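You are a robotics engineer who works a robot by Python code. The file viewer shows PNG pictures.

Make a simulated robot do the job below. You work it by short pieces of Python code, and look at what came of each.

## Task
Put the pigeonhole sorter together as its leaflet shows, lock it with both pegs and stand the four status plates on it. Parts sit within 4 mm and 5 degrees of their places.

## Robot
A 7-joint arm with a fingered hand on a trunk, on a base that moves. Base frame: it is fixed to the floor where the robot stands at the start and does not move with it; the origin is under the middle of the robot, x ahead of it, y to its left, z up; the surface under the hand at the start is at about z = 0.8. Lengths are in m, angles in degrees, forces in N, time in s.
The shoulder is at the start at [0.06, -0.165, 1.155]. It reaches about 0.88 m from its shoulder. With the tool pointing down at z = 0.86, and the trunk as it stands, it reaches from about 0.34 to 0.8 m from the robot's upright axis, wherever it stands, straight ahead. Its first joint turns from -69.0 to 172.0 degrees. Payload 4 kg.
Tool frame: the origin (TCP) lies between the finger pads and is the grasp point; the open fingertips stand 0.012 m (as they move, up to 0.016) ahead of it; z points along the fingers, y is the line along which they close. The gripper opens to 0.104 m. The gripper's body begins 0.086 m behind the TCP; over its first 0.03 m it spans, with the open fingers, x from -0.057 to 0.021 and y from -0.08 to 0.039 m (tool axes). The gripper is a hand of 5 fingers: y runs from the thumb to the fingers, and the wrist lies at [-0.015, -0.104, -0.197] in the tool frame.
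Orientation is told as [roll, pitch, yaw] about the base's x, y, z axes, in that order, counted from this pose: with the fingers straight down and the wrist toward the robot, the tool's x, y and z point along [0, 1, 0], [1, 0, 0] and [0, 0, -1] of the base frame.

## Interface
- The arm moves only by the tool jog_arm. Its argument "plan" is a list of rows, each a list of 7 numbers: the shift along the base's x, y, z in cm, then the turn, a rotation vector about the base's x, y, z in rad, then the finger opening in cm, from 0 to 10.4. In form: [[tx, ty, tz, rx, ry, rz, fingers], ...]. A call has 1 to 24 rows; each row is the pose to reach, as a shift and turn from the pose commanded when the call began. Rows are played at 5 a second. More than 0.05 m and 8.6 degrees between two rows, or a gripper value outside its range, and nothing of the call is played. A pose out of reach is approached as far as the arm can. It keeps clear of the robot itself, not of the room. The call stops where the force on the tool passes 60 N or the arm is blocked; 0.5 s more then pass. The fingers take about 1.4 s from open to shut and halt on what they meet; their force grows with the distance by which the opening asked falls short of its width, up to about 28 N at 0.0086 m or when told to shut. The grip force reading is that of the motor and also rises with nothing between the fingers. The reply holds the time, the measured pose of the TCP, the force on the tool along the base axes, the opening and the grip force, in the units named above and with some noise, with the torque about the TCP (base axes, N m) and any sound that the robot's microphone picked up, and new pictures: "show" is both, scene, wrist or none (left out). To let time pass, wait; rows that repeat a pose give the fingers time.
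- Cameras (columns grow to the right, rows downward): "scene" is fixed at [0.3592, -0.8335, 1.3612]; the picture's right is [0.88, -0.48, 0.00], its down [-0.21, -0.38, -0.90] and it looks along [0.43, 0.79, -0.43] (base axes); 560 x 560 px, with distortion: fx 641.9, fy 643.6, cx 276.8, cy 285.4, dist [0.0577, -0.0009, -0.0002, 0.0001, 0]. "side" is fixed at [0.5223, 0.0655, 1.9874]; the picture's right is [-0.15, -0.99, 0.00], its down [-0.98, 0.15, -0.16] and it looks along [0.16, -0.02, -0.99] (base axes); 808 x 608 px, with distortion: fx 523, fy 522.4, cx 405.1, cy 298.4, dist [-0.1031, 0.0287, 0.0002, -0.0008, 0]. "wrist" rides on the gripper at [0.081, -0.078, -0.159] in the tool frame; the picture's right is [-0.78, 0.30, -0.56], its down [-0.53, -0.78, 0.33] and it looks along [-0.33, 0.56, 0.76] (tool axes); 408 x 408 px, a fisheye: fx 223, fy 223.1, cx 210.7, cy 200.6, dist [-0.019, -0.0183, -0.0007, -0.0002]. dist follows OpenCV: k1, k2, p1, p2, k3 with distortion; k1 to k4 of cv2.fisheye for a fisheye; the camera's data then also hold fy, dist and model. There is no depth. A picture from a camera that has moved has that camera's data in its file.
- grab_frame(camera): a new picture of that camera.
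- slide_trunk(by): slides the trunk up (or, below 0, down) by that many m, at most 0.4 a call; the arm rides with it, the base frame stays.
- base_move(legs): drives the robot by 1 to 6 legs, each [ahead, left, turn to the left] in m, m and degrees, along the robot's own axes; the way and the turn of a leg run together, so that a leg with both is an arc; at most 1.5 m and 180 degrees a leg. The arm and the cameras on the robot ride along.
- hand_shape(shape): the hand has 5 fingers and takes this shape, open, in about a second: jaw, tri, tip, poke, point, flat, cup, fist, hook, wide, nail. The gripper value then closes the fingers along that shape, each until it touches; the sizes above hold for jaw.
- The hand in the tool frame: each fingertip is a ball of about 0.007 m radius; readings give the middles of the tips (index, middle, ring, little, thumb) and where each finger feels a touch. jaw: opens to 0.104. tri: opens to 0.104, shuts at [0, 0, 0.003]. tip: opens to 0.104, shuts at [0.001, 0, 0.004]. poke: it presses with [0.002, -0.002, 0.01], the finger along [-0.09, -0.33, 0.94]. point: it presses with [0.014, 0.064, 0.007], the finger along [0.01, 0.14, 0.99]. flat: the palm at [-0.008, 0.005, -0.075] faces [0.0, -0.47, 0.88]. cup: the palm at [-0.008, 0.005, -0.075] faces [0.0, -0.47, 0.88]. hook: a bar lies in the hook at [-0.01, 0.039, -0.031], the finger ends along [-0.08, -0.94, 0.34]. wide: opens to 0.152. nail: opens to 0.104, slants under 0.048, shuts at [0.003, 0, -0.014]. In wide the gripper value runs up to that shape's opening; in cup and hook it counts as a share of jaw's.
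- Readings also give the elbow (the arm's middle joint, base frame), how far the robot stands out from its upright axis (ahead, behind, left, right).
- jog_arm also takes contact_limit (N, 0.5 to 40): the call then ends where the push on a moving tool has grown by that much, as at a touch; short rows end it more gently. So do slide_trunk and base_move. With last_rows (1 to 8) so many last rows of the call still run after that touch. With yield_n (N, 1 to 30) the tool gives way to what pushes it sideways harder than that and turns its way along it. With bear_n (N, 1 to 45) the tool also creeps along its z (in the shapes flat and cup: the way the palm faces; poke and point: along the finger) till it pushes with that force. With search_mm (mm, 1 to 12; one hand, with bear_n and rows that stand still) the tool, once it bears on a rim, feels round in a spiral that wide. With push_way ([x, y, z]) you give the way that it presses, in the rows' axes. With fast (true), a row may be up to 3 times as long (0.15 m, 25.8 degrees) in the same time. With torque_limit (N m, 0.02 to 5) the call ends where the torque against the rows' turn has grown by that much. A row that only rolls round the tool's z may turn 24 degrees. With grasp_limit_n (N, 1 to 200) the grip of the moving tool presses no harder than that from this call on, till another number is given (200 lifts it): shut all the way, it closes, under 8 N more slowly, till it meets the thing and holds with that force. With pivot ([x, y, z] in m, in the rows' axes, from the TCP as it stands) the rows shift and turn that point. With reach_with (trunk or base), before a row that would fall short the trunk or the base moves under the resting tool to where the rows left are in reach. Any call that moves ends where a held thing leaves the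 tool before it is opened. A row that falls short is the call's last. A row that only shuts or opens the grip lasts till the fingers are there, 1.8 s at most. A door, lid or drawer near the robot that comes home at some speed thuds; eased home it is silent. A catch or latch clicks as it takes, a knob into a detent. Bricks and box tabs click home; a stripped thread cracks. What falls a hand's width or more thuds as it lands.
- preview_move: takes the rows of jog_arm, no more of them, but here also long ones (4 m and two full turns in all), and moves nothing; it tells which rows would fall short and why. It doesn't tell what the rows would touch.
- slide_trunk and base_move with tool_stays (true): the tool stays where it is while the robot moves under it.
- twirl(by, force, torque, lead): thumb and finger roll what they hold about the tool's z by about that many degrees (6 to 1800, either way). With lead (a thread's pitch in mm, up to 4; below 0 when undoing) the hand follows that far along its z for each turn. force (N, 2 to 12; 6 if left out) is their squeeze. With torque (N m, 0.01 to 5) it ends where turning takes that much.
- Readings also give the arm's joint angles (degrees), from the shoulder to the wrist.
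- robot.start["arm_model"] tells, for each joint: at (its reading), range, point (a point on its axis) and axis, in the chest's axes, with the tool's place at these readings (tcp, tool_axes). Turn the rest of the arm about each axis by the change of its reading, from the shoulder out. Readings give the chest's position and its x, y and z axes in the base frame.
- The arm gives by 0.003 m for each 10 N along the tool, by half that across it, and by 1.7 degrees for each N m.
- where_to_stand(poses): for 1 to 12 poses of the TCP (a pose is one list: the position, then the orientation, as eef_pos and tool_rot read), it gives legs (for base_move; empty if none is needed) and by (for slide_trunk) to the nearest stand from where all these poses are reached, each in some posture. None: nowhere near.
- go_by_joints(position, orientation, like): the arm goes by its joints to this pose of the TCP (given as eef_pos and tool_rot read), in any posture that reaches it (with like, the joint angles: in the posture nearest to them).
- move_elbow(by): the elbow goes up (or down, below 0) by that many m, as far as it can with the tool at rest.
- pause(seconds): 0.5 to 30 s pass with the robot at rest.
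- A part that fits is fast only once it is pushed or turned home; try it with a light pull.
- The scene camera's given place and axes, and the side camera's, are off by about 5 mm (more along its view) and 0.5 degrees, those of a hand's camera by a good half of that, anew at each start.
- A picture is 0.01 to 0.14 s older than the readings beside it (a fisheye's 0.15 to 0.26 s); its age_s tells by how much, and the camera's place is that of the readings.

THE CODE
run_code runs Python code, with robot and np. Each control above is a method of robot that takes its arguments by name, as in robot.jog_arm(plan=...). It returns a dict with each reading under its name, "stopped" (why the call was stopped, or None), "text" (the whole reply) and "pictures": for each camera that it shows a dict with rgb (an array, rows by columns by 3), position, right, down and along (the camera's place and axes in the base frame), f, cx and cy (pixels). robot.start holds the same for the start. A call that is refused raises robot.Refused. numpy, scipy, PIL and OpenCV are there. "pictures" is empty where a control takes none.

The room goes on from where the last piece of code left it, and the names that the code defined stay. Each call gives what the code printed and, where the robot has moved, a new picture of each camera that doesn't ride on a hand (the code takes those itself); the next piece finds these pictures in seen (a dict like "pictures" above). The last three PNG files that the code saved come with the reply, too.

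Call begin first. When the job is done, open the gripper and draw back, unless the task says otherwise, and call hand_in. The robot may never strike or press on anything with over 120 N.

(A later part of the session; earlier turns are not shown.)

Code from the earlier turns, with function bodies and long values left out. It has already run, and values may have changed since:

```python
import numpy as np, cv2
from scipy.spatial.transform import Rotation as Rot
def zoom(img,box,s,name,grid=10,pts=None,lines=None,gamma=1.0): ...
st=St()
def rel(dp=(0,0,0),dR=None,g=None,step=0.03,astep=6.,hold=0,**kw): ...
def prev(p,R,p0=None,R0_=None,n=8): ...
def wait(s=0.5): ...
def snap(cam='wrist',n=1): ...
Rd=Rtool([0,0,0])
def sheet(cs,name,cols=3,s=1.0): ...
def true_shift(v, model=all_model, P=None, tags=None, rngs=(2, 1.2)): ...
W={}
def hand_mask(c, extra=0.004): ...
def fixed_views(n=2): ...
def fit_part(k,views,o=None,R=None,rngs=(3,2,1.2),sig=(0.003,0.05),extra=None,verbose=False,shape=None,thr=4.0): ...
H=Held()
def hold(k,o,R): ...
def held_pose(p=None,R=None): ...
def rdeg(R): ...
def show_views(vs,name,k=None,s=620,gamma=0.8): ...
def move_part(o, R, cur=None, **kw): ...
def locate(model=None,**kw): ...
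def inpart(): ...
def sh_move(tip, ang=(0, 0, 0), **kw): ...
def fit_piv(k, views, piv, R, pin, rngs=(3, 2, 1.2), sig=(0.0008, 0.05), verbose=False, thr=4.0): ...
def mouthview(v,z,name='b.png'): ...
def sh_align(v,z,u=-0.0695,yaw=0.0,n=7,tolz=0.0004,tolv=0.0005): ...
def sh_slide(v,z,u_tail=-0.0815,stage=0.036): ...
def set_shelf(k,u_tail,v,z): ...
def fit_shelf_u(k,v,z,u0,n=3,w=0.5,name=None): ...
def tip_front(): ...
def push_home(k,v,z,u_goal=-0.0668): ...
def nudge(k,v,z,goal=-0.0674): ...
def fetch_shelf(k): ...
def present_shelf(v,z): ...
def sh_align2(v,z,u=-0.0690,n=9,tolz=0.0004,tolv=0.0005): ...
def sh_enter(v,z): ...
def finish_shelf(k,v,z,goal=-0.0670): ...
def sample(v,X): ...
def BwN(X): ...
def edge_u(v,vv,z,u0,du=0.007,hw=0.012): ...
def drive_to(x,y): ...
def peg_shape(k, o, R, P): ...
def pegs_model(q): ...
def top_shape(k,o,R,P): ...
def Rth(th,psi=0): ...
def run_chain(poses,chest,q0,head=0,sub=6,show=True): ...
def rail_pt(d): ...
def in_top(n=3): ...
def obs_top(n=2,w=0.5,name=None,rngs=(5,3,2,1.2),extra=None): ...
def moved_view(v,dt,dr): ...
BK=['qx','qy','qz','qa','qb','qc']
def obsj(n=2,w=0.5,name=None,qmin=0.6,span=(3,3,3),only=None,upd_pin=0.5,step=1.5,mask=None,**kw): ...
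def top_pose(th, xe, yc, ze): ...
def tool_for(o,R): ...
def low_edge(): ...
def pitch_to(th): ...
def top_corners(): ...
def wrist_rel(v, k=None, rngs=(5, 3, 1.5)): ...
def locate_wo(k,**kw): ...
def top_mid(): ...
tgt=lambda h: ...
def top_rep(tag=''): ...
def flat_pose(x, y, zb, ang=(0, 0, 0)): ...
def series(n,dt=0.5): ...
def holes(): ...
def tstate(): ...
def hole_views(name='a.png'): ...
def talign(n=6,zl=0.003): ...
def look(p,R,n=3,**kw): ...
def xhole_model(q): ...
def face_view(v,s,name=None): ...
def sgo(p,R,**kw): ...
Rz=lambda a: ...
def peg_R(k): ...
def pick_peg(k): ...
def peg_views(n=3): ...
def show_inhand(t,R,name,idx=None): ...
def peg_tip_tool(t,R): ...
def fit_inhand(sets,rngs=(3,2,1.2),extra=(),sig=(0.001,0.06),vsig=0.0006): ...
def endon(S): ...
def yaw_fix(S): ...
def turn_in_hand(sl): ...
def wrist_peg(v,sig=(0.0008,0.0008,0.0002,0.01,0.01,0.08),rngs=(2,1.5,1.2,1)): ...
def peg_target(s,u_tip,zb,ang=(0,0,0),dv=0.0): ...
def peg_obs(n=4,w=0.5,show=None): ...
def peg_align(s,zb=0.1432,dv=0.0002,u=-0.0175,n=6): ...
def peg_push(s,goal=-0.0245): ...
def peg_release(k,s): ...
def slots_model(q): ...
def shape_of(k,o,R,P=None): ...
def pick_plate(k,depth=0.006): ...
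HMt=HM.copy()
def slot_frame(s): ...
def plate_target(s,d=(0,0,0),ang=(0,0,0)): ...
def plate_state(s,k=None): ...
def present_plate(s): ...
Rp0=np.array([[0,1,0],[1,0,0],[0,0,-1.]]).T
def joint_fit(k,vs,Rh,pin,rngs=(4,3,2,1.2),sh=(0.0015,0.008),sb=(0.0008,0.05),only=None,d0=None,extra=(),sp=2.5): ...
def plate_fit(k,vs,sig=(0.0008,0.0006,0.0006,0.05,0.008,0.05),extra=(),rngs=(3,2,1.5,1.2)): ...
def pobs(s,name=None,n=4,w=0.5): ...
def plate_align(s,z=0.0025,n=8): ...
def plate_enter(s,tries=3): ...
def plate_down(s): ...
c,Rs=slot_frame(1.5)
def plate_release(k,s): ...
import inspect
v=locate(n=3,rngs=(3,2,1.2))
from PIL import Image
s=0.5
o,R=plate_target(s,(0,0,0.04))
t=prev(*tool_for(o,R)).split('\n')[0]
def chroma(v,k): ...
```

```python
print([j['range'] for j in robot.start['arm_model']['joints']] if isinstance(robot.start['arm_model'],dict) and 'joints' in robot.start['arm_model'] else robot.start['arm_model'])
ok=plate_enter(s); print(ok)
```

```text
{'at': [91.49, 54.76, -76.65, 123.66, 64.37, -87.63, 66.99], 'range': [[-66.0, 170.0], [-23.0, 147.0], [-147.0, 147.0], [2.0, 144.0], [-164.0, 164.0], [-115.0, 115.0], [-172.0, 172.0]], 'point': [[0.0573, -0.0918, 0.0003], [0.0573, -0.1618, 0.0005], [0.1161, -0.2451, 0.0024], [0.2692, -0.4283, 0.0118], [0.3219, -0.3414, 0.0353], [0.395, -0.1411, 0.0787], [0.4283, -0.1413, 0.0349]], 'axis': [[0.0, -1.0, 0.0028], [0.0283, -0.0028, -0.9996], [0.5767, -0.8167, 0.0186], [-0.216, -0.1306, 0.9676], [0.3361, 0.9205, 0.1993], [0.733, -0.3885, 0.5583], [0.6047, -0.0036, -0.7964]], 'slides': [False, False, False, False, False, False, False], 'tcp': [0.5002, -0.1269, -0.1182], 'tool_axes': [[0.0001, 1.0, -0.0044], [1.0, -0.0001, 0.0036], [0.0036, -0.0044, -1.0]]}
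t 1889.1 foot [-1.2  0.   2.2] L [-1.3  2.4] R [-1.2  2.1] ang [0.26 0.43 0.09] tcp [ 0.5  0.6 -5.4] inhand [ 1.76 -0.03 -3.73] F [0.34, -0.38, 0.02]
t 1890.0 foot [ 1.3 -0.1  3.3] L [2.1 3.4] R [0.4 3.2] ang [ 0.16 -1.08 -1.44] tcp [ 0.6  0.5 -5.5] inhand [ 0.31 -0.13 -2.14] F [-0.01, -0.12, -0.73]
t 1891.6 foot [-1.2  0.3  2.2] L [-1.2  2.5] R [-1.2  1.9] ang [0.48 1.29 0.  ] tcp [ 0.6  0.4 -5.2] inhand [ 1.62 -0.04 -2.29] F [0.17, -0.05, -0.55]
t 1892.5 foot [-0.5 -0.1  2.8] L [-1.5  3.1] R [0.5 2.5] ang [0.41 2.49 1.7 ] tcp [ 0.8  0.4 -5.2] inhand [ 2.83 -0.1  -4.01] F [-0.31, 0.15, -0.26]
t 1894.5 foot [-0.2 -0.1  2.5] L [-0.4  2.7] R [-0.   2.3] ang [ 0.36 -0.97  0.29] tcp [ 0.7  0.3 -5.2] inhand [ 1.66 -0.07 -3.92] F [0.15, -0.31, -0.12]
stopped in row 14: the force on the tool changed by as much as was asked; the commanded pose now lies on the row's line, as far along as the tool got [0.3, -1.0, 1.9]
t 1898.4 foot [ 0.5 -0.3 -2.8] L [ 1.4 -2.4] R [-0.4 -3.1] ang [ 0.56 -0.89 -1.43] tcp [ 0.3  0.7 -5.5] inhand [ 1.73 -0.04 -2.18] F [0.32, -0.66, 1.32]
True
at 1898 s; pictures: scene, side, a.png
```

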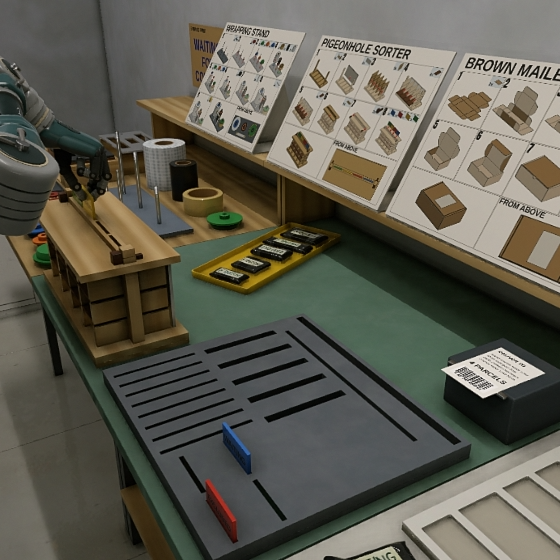

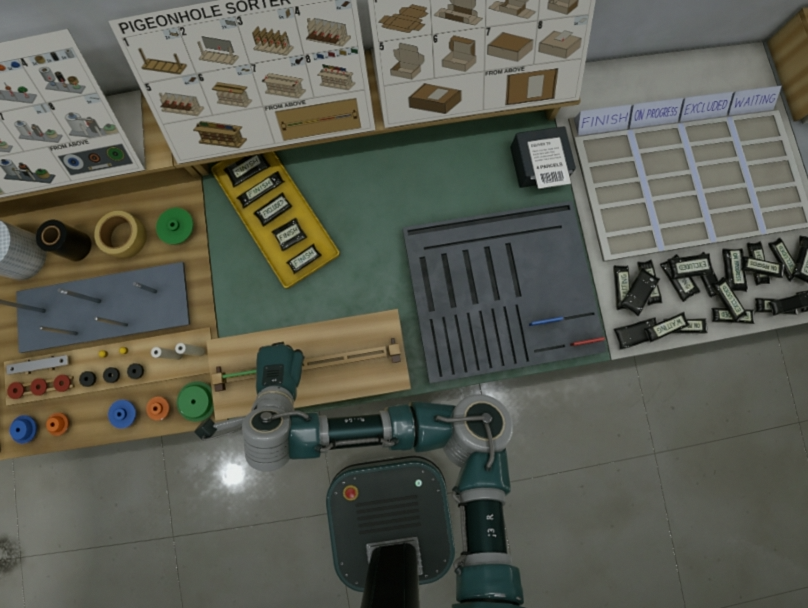

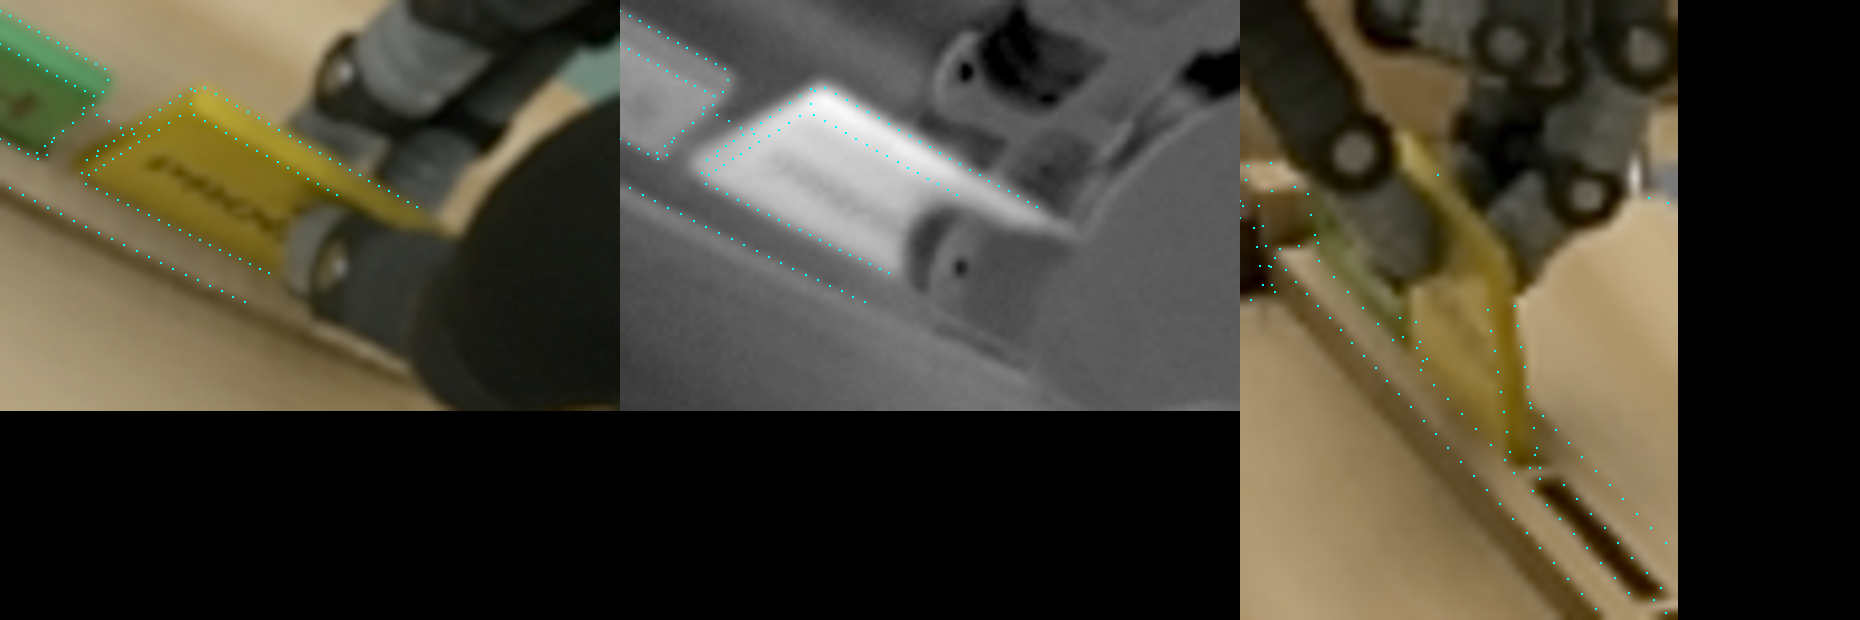

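```python
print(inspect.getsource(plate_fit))
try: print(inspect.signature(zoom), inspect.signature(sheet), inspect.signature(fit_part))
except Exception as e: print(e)
v=snap('wrist',8); c=snap('scene',8)
def up(im,box,sc,g=0.7):
    x0,y0,x1,y1=box; a=np.asarray(im)[y0:y1,x0:x1].astype(np.float32); a=255*(a/255)**g
    return Image.fromarray(a.astype(np.uint8)).resize(((x1-x0)*sc,(y1-y0)*sc),Image.BICUBIC)
A=up(v['rgb'],(125,185,225,275),10); B=up(c['rgb'],(60,165,130,245),11)
S=Image.new('RGB',(A.width+B.width,900)); S.paste(A,(0,0)); S.paste(B,(A.width,0)); S.save('a.png')
```

```text
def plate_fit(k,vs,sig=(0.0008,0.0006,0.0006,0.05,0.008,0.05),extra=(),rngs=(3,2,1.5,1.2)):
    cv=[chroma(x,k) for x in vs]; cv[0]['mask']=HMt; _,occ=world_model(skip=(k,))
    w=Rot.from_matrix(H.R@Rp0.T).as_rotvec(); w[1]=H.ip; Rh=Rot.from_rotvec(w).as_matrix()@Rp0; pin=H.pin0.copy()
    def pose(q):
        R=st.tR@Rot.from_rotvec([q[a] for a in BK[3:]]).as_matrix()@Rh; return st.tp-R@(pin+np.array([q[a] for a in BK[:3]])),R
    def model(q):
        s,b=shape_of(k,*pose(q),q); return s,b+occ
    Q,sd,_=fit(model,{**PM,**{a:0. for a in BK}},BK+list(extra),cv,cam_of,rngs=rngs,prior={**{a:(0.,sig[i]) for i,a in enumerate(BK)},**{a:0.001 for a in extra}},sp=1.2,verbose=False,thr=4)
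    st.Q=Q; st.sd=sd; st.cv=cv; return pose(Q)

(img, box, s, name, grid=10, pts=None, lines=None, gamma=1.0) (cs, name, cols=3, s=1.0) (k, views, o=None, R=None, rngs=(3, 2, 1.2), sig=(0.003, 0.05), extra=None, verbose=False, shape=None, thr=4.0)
at 1898 s; pictures: a.png
```

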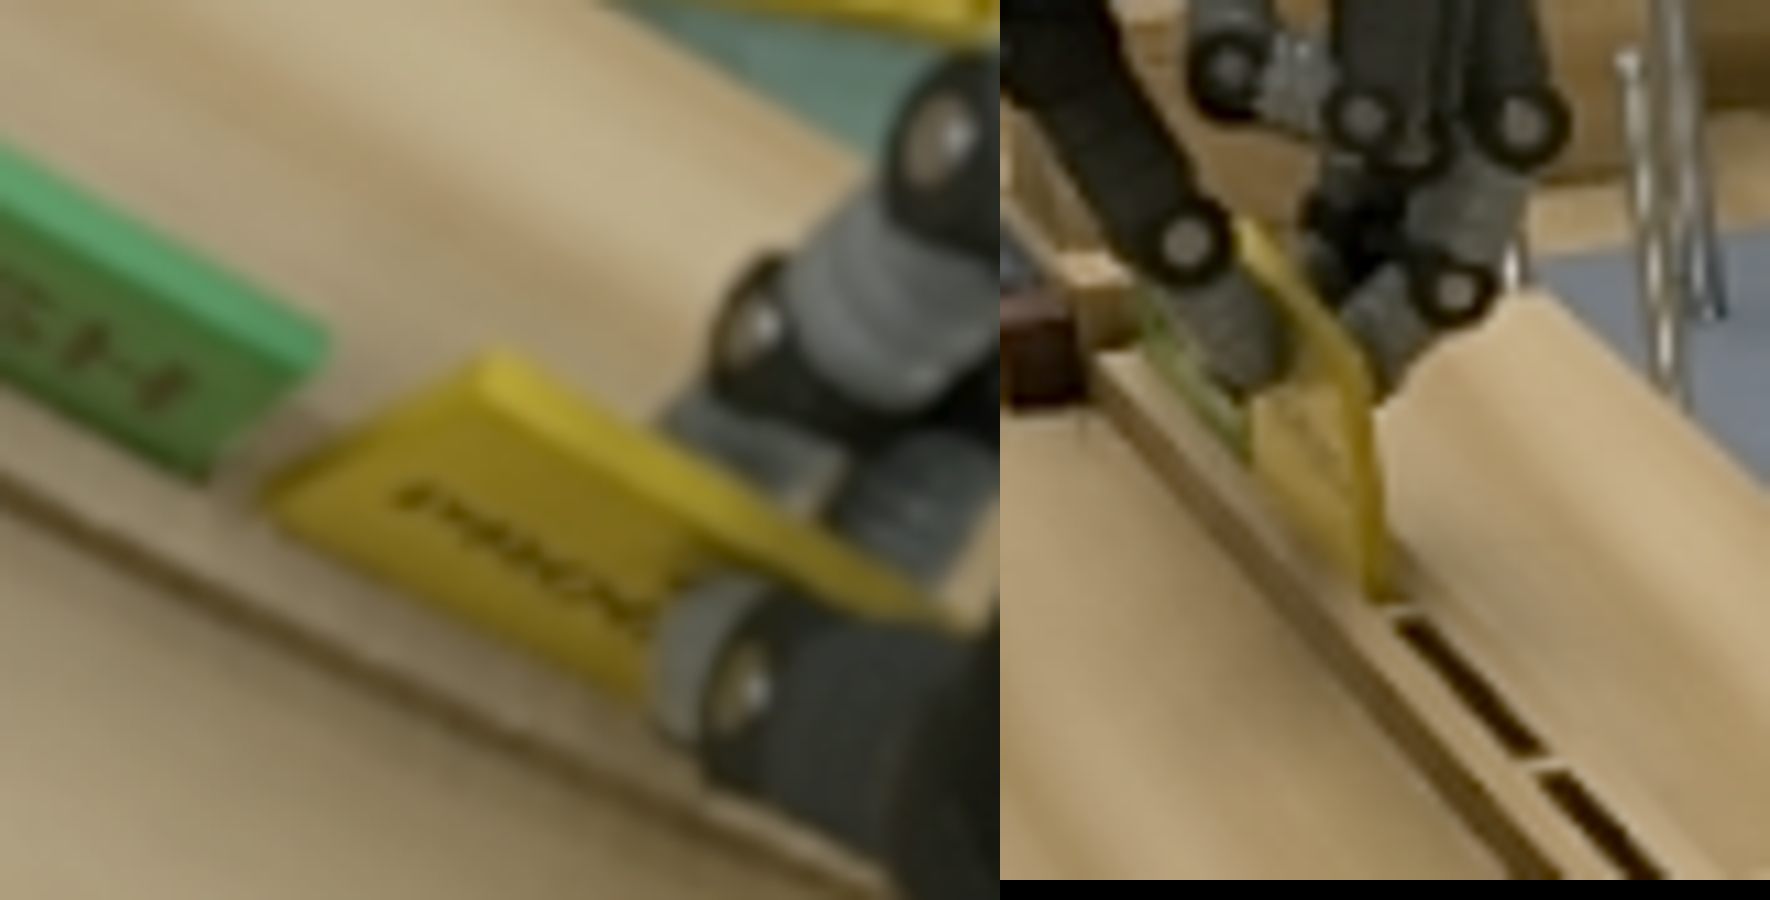

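```python
k='ply'
for sig in [(0.0008,0.0006,0.0006,0.05,0.008,0.05),(0.0008,0.001,0.001,0.05,0.08,0.05),(0.0008,0.002,0.002,0.05,0.08,0.05)]:
    o,R=plate_fit(k,st.vs,sig=sig,rngs=(4,3,2,1.5,1.2)); W[k]=(o,R); m,l,r,a=plate_state(s)
    print((m*1000).round(1),(l*1000).round(1),(r*1000).round(1),a,{q:round(st.Q[q]*1000,1) for q in BK})
show_views([dict(st.vs[0],mask=HMt),st.cv[0],st.vs[1]],'a.png',k,gamma=0.7)
```

```text
[ 0.6 -0.3 -2.8] [ 1.5 34.2 -2.5] [ -0.4 -34.8  -3.1] [ 0.52 -0.98 -1.55] {'qx': np.float64(0.3), 'qy': np.float64(-0.1), 'qz': np.float64(0.1), 'qa': np.float64(-1.6), 'qb': np.float64(0.8), 'qc': np.float64(2.1)}
[ 0.1  2.5 -2.9] [ 0.3 36.9 -0.5] [ -0.2 -32.   -5.3] [ 3.99 -0.46 -0.41] {'qx': np.float64(0.5), 'qy': np.float64(-0.5), 'qz': np.float64(0.3), 'qa': np.float64(10.6), 'qb': np.float64(61.4), 'qc': np.float64(-15.4)}
[ 0.   2.5 -3. ] [ 0.3 36.9 -0.7] [ -0.2 -32.   -5.3] [ 3.84 -0.37 -0.47] {'qx': np.float64(0.4), 'qy': np.float64(-0.6), 'qz': np.float64(0.4), 'qa': np.float64(12.2), 'qb': np.float64(58.7), 'qc': np.float64(-14.5)}
at 1898 s; pictures: a.png
```

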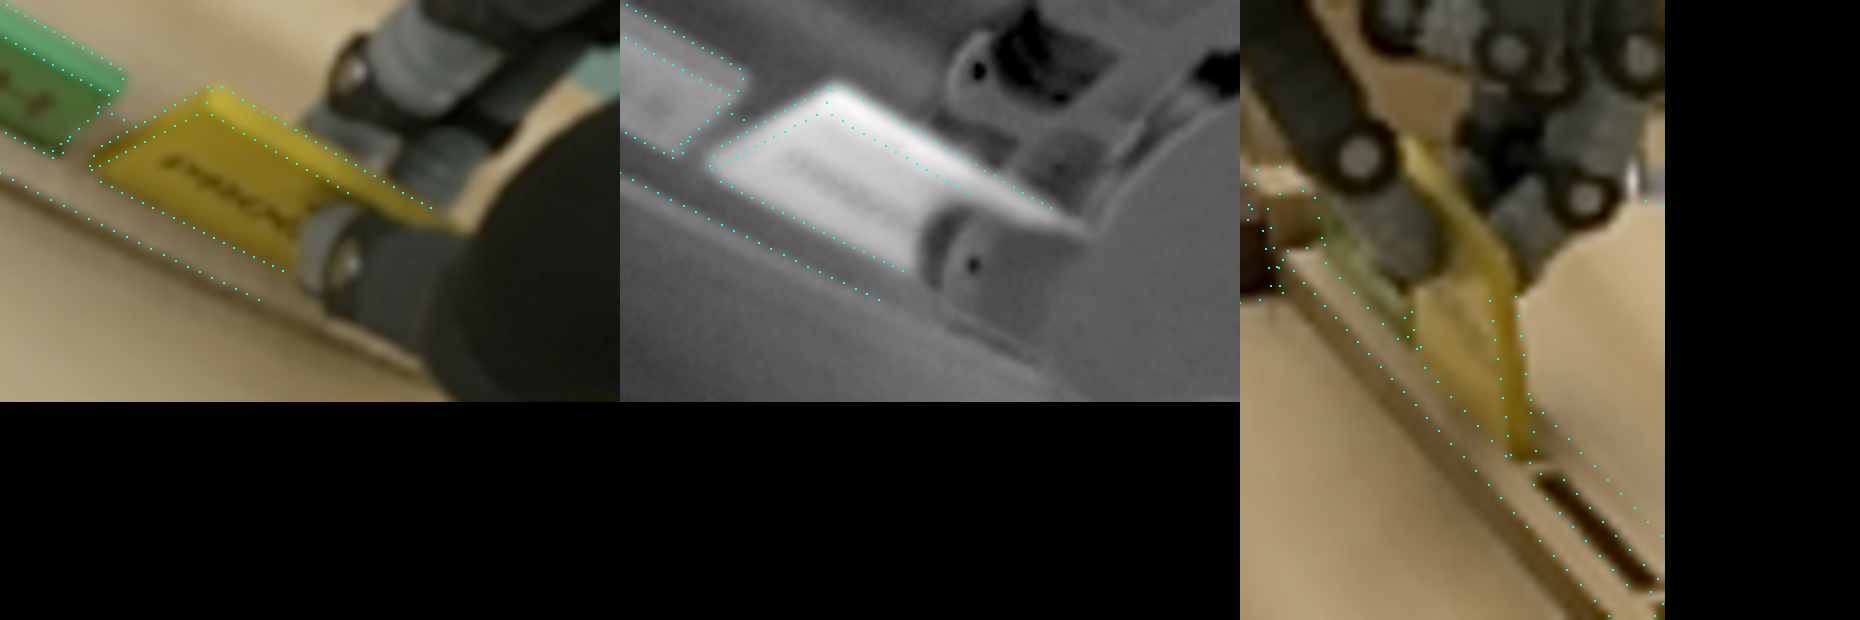

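```python
def pobs2(s,name=None,n=4,w=0.5,ip=0.05,tr=0.001):
    k=H.k
    if w: wait(w)
    W[k]=held_pose(); v=locate_wo(k,n=n,w=0,rngs=(3,2,1.2),mask=HMt); c=snap('scene',n); c['mask']=hand_mask(c,extra=0.0)
    o,R=plate_fit(k,[v,c],sig=(0.0008,tr,tr,0.05,ip,0.05),rngs=(4,3,2,1.5,1.2)); W[k]=(o,R); hold(k,o,R); H.pin=R.T@(st.tp-o); st.vs=[v,c]; m,l,r,a=plate_state(s)
    H.ip=Rot.from_matrix(H.R@Rp0.T).as_rotvec()[1]
    print('t',st.r['t'],'foot',(m*1000).round(1),'L',(l*1000).round(1),'R',(r*1000).round(1),'ang',a,'tcp',inpart(),'inhand',rdeg(H.R@Rp0.T),'F',st.r.get('mean force'))
    if name: show_views([dict(v,mask=HMt),st.cv[0],c],name,k,gamma=0.7)
    return m,l,r,a
hold(k,*W[k]); H.ip=Rot.from_matrix(H.R@Rp0.T).as_rotvec()[1]
c_,Rs=slot_frame(s)
rel(Rs@np.array([0,0,0.0012]),step=0.0006,hold=1); pobs2(s)
m,l,r,a=plate_state(s)
r_=rel(Rs@np.array([0,-m[1]-0.0003,0]),step=0.0005,hold=1,contact_limit=2); print(r_['stopped']); pobs2(s,'a.png')
```

```text
t 1899.6 foot [ 0.1  2.6 -1.5] L [ 0.2 37.1 -0.1] R [  0.1 -31.9  -2.9] ang [ 2.34 -0.62 -0.1 ] tcp [ 0.4  0.2 -5.2] inhand [ 2.05  1.77 -3.47] F [0.22, 0.24, 0.19]
None
t 1901.9 foot [ 4.1 -0.9 -1.2] L [ 3.3 33.6  0.4] R [  5.  -35.3  -2.9] ang [ 2.73 -1.56  1.33] tcp [ 0.2  0.3 -4.8] inhand [ 1.16  2.23 -4.92] F [-0.16, 0.77, -0.02]
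at 1902 s; pictures: scene, side, a.png
```

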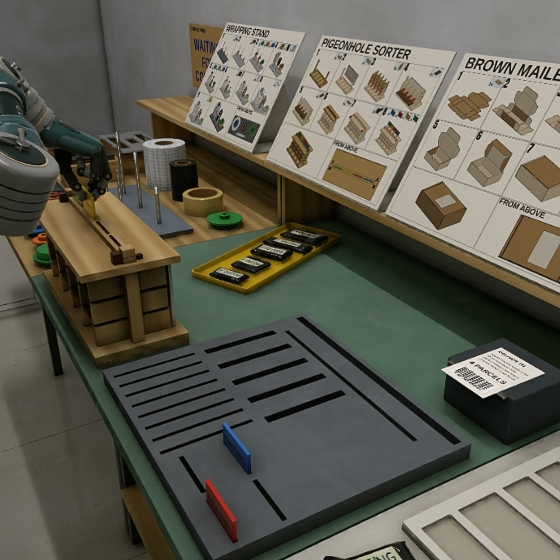

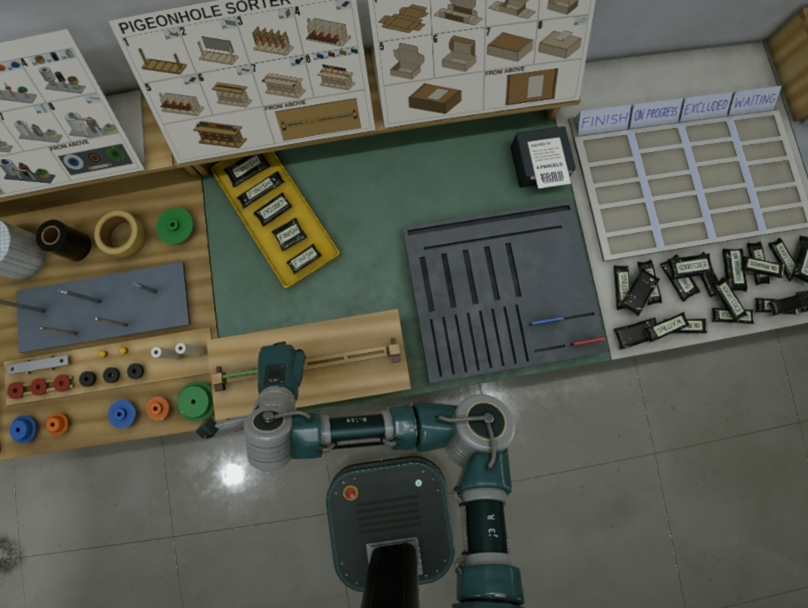

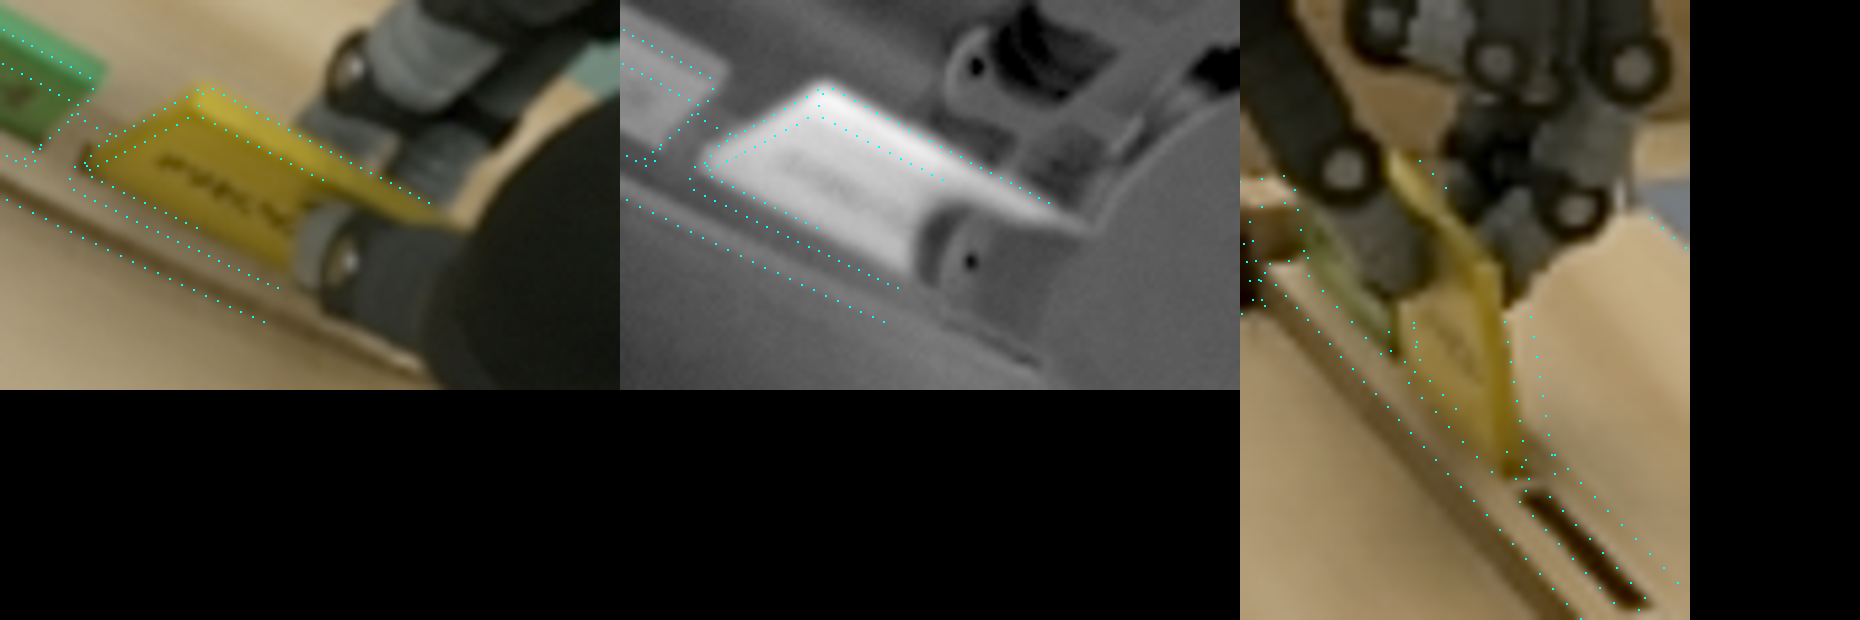

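```python
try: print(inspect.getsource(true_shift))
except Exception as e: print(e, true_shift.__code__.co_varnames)
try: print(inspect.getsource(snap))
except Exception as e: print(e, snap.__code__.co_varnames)
for rg in [(3,2,1.2),(5,3,2,1.2),(7,5,3,2,1.2),(5,4,3,2,1.5,1.2)]:
    v=locate_wo(k,n=4,w=0,rngs=rg,mask=HMt); print(rg,((st.tp-st.p)*1000).round(1),rdeg(st.tR@st.R.T))
show_views([dict(v,mask=HMt)],'a.png',k,gamma=0.7)
```

```text
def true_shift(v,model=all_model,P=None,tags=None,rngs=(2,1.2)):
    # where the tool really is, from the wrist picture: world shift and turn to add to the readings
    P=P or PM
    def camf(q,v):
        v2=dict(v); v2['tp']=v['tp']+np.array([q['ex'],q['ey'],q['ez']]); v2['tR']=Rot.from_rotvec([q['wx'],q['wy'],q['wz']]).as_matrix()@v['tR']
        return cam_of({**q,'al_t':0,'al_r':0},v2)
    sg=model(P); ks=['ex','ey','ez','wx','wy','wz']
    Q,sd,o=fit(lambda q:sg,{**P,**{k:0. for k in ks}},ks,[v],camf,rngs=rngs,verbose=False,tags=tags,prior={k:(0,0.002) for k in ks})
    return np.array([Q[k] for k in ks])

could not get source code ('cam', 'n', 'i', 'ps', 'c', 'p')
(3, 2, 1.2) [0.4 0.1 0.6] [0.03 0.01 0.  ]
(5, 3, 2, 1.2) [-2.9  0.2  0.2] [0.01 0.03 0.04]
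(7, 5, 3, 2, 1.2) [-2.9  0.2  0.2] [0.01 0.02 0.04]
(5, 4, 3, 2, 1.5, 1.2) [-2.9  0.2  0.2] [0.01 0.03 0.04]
at 1902 s; pictures: a.png
```

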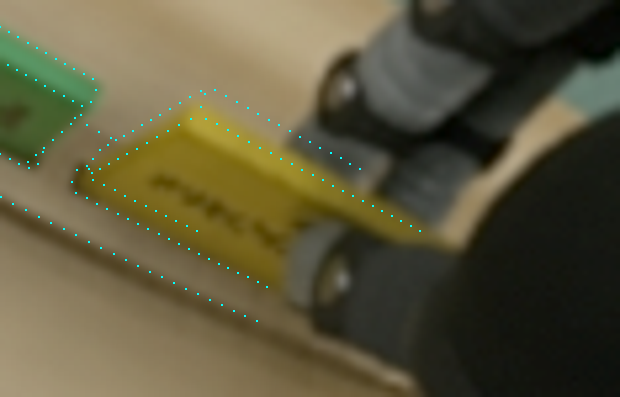

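```python
_lw=locate_wo
def locate_wo(k,**kw):
    kw['rngs']=(5,3,2,1.2); return _lw(k,**kw)
pobs2(s); pobs2(s,'a.png')
```

```text
t 1902.4 foot [ 0.2 -1.  -1.3] L [ 0.1 33.5 -0.2] R [  0.3 -35.4  -2.5] ang [ 1.98 -1.14  0.12] tcp [ 0.5  0.  -5.2] inhand [ 1.53  1.46 -3.68] F [0.26, 0.53, -0.17]
t 1903.0 foot [ 0.3 -1.1 -1.4] L [ 0.3 33.4 -0.4] R [  0.3 -35.6  -2.5] ang [ 1.76 -1.27 -0.01] tcp [ 0.5  0.  -5.2] inhand [ 1.4   1.25 -3.55] F [0.35, 0.22, -0.37]
at 1903 s; pictures: scene, side, a.png
```

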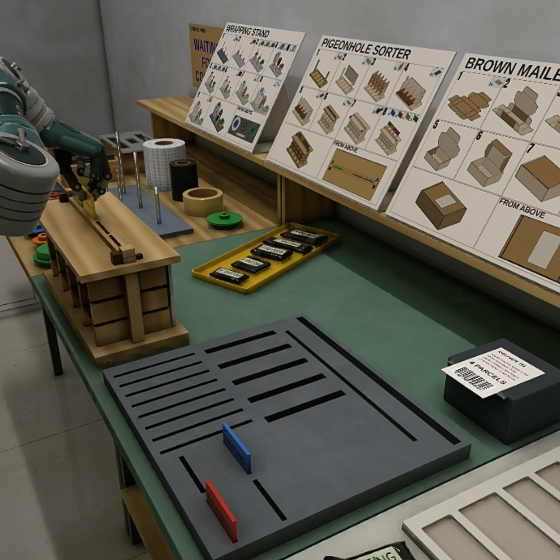

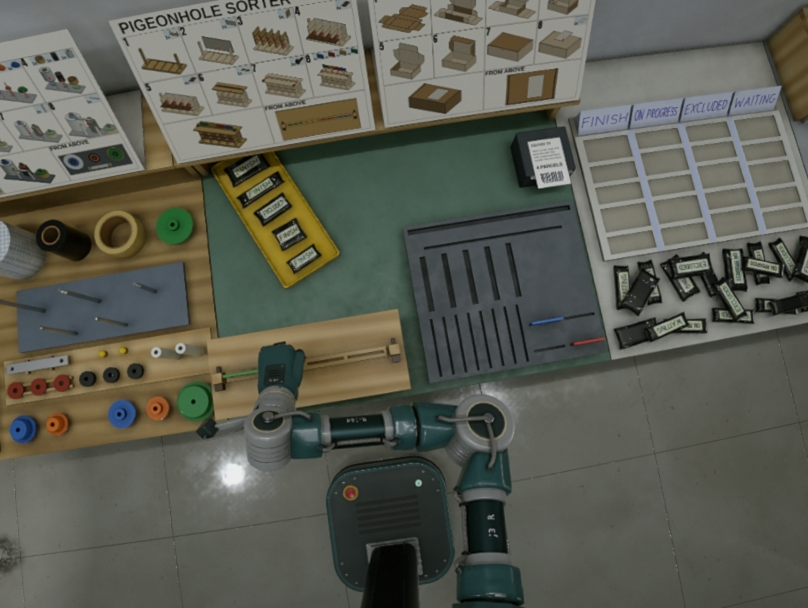

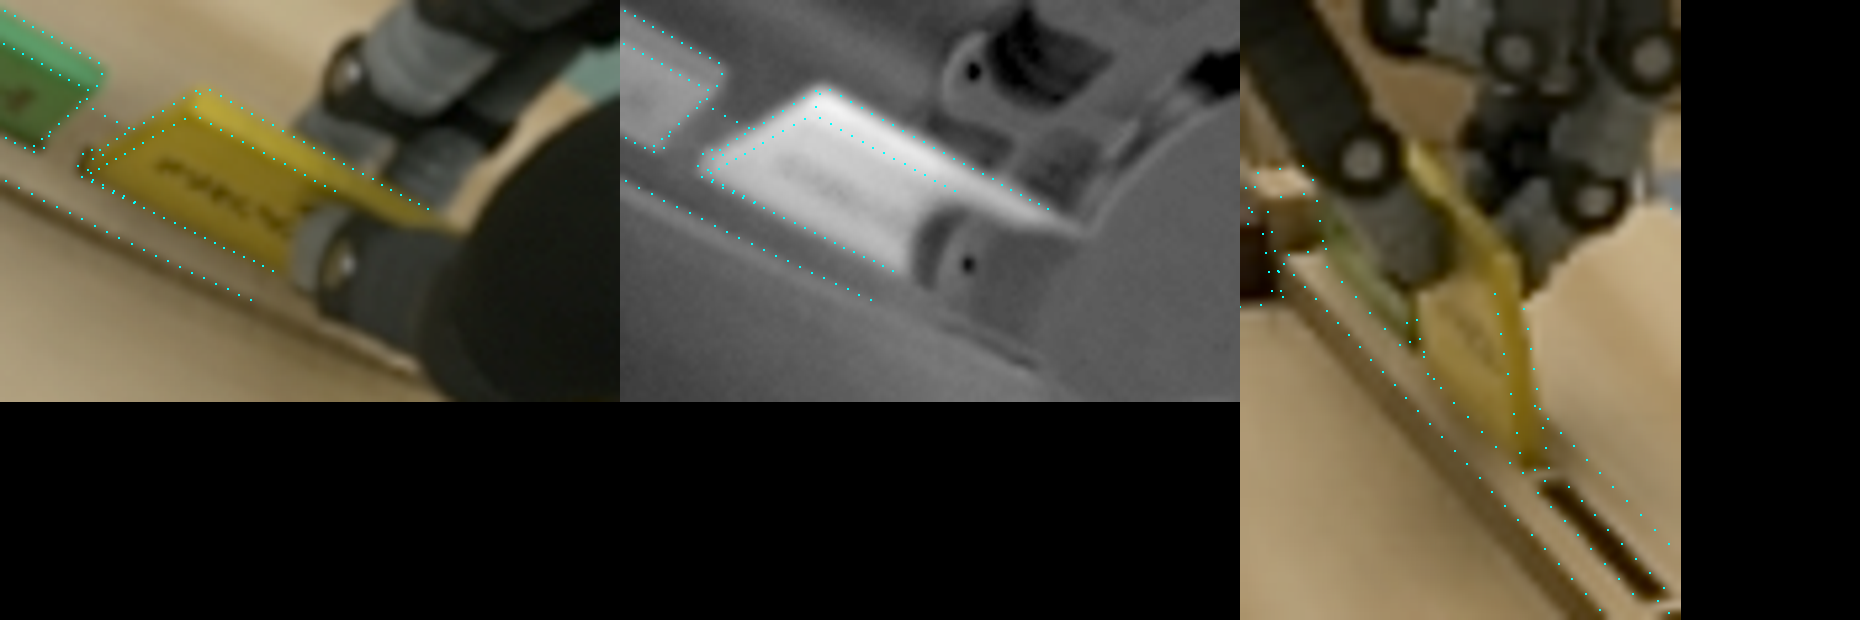

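```python
r_=move_part(*plate_target(s,(0.0003,-0.0004,-0.0045),(0.3,-0.6,0)),step=0.0005,astep=0.4,hold=1,contact_limit=2.5)
print(st.r['stopped']); pobs2(s,'a.png')
```

```text
None
t 1905.5 foot [ 0.7 -0.8 -4.4] L [ 0.8 33.7 -4.5] R [  0.6 -35.3  -4.4] ang [-0.1  -0.56 -0.14] tcp [ 0.5  0.1 -5.2] inhand [ 1.6   0.67 -3.44] F [-0.07, -0.01, 0.12]
at 1905 s; pictures: scene, side, a.png
```

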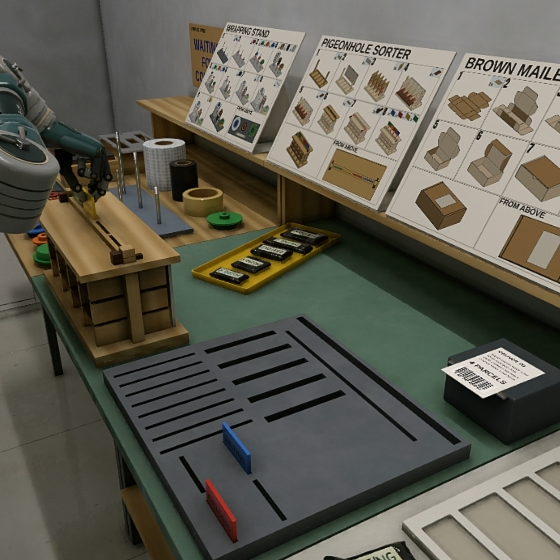

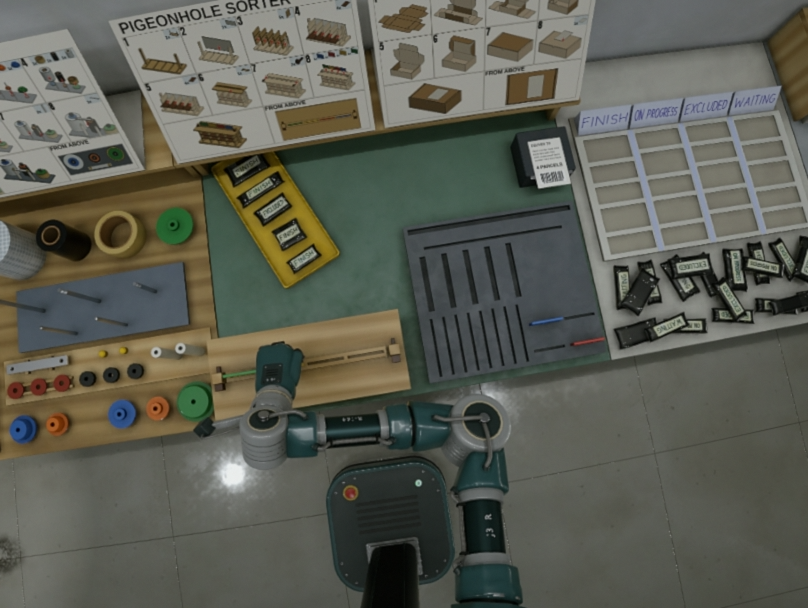

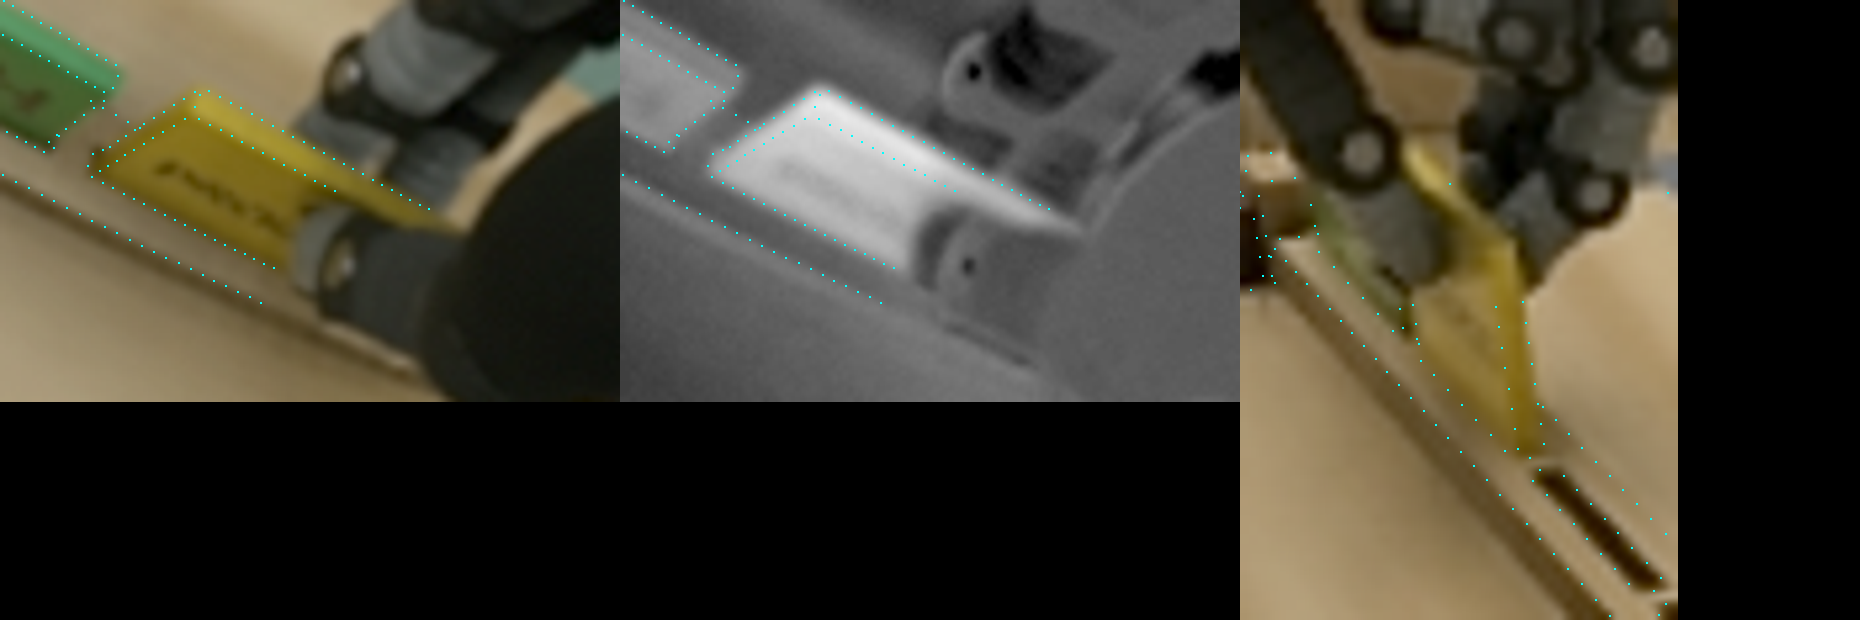

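```python
H.pin0=np.array([0,-0.0002,-0.0053]); zf=plate_down(s)
```

```text
tcp [ 0.9 -0.6 34.5] foot z -4.3
None [0.32, -0.24, -0.03]
tcp [ 0.4 -0.8 29.2] foot z -9.6
stopped in row 10: the force on the tool changed by as much as was asked; the commanded pose now lies on the row's line, as far along as the tool got [0.94, 0.15, 1.64]
tcp [-0.1 -0.2 26.5] foot z -12.3
at 1911 s; pictures: scene, side
```

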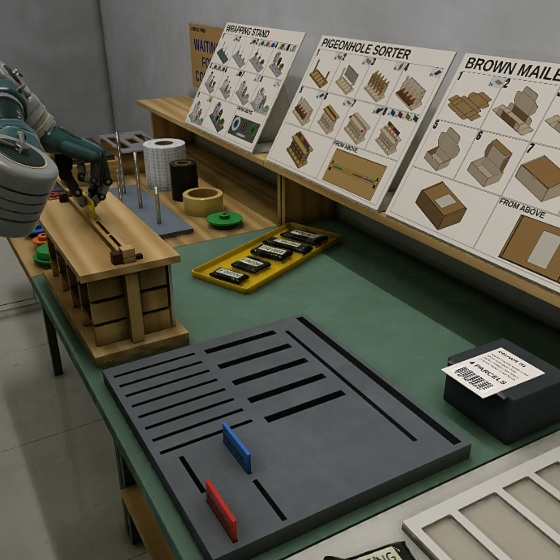

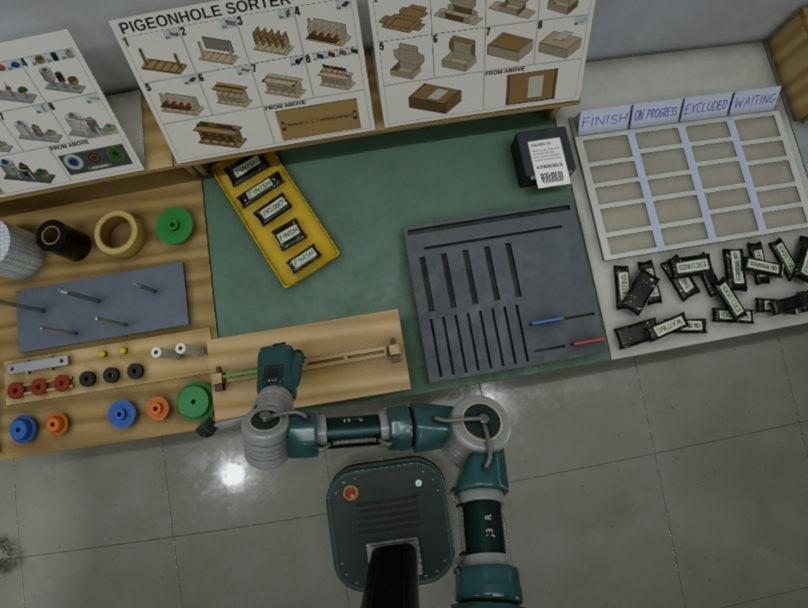

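```python
plate_release('ply',s)
```

```text
ply top [ 0.6  0.3 31.7] ang [-0.2  -0.4   0.11]
at 1917 s; pictures: scene, side, a.png
```

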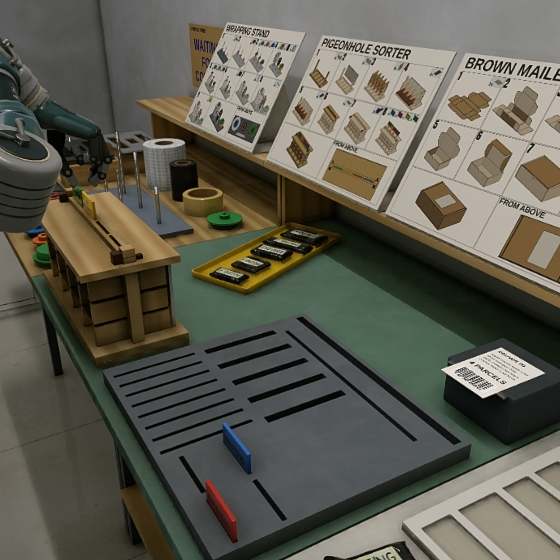

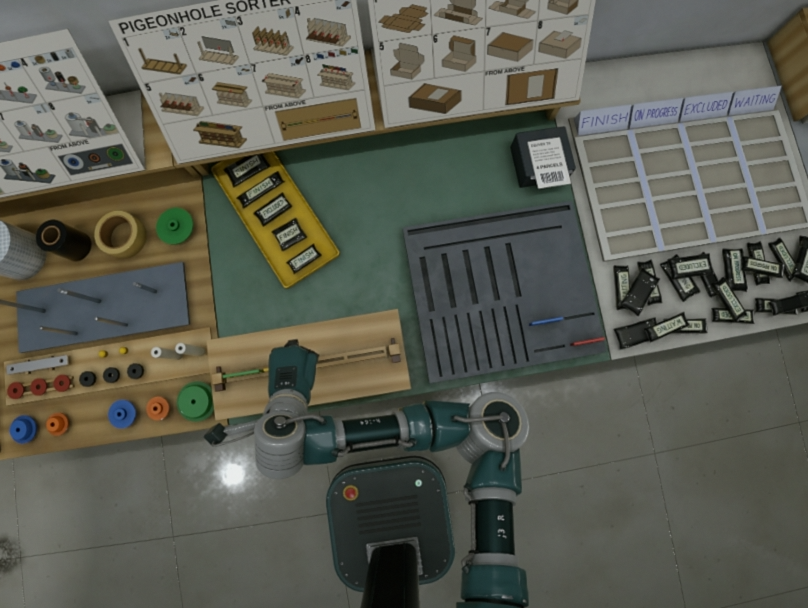

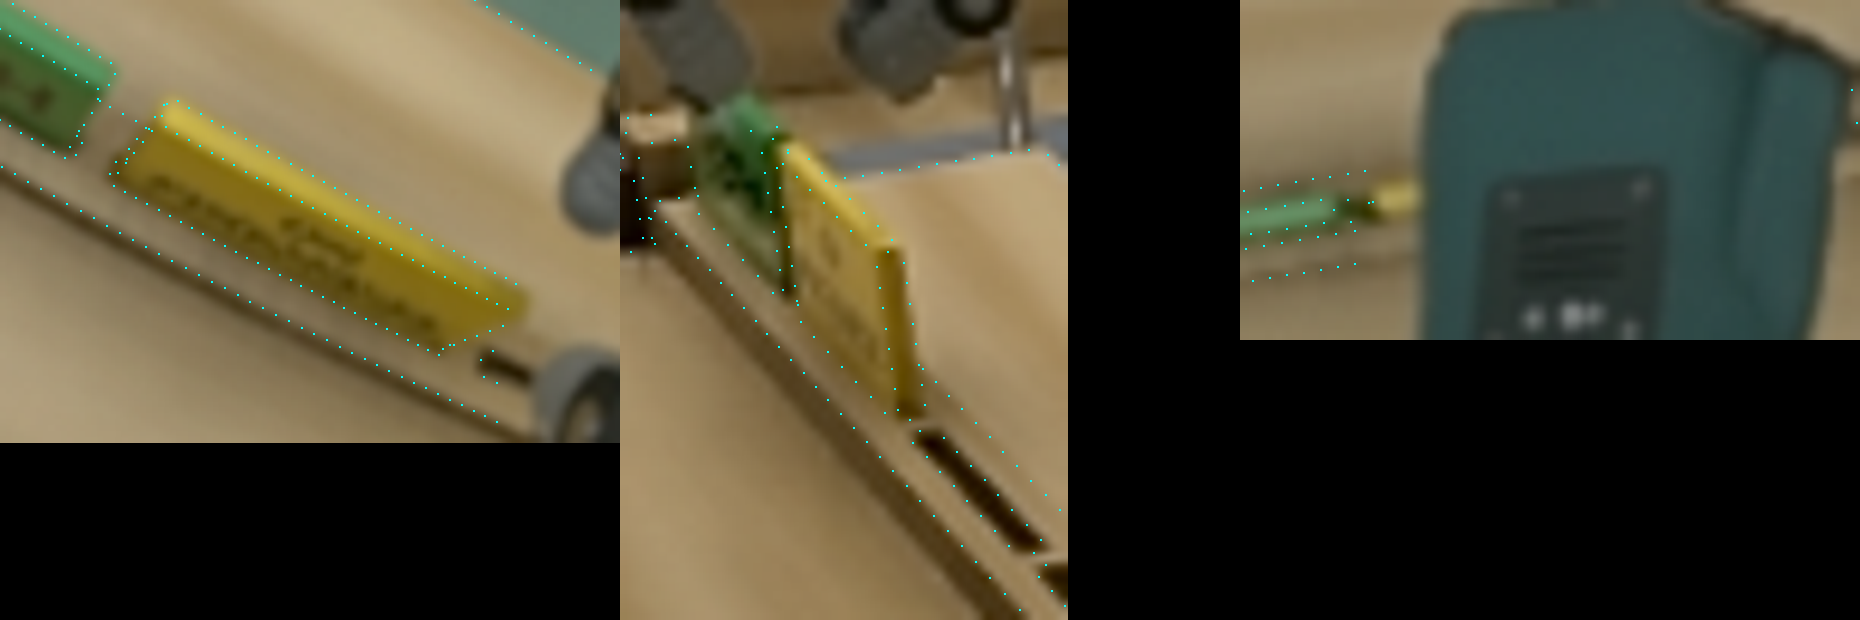

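```python
sgo((0.58,0.20,1.07),Rd); sgo((0.58,0.0,1.07),Rd); sgo((0.60,-0.20,1.04),Rd)
x,y,_=W['plr'][0]
sgo((x,y,0.93),Rd)
v=locate(n=3,rngs=(5,3,2,1.2)); print((st.tp-st.p)*1000)
vs=[v]+fixed_views(3); o,R=fit_part('plr',vs,rngs=(2.5,1.5,1.2),sig=(0.002,0.03)); print(o,rdeg(R),W['plr'][0]); show_views(vs,'a.png','plr')
```

```text
[0.61   0.2287 0.0701]
[ 0.5512 -0.3464  0.8534] [0.15 0.29 1.34] [ 0.551  -0.3468  0.8537]
at 1927 s; pictures: scene, side, a.png
```

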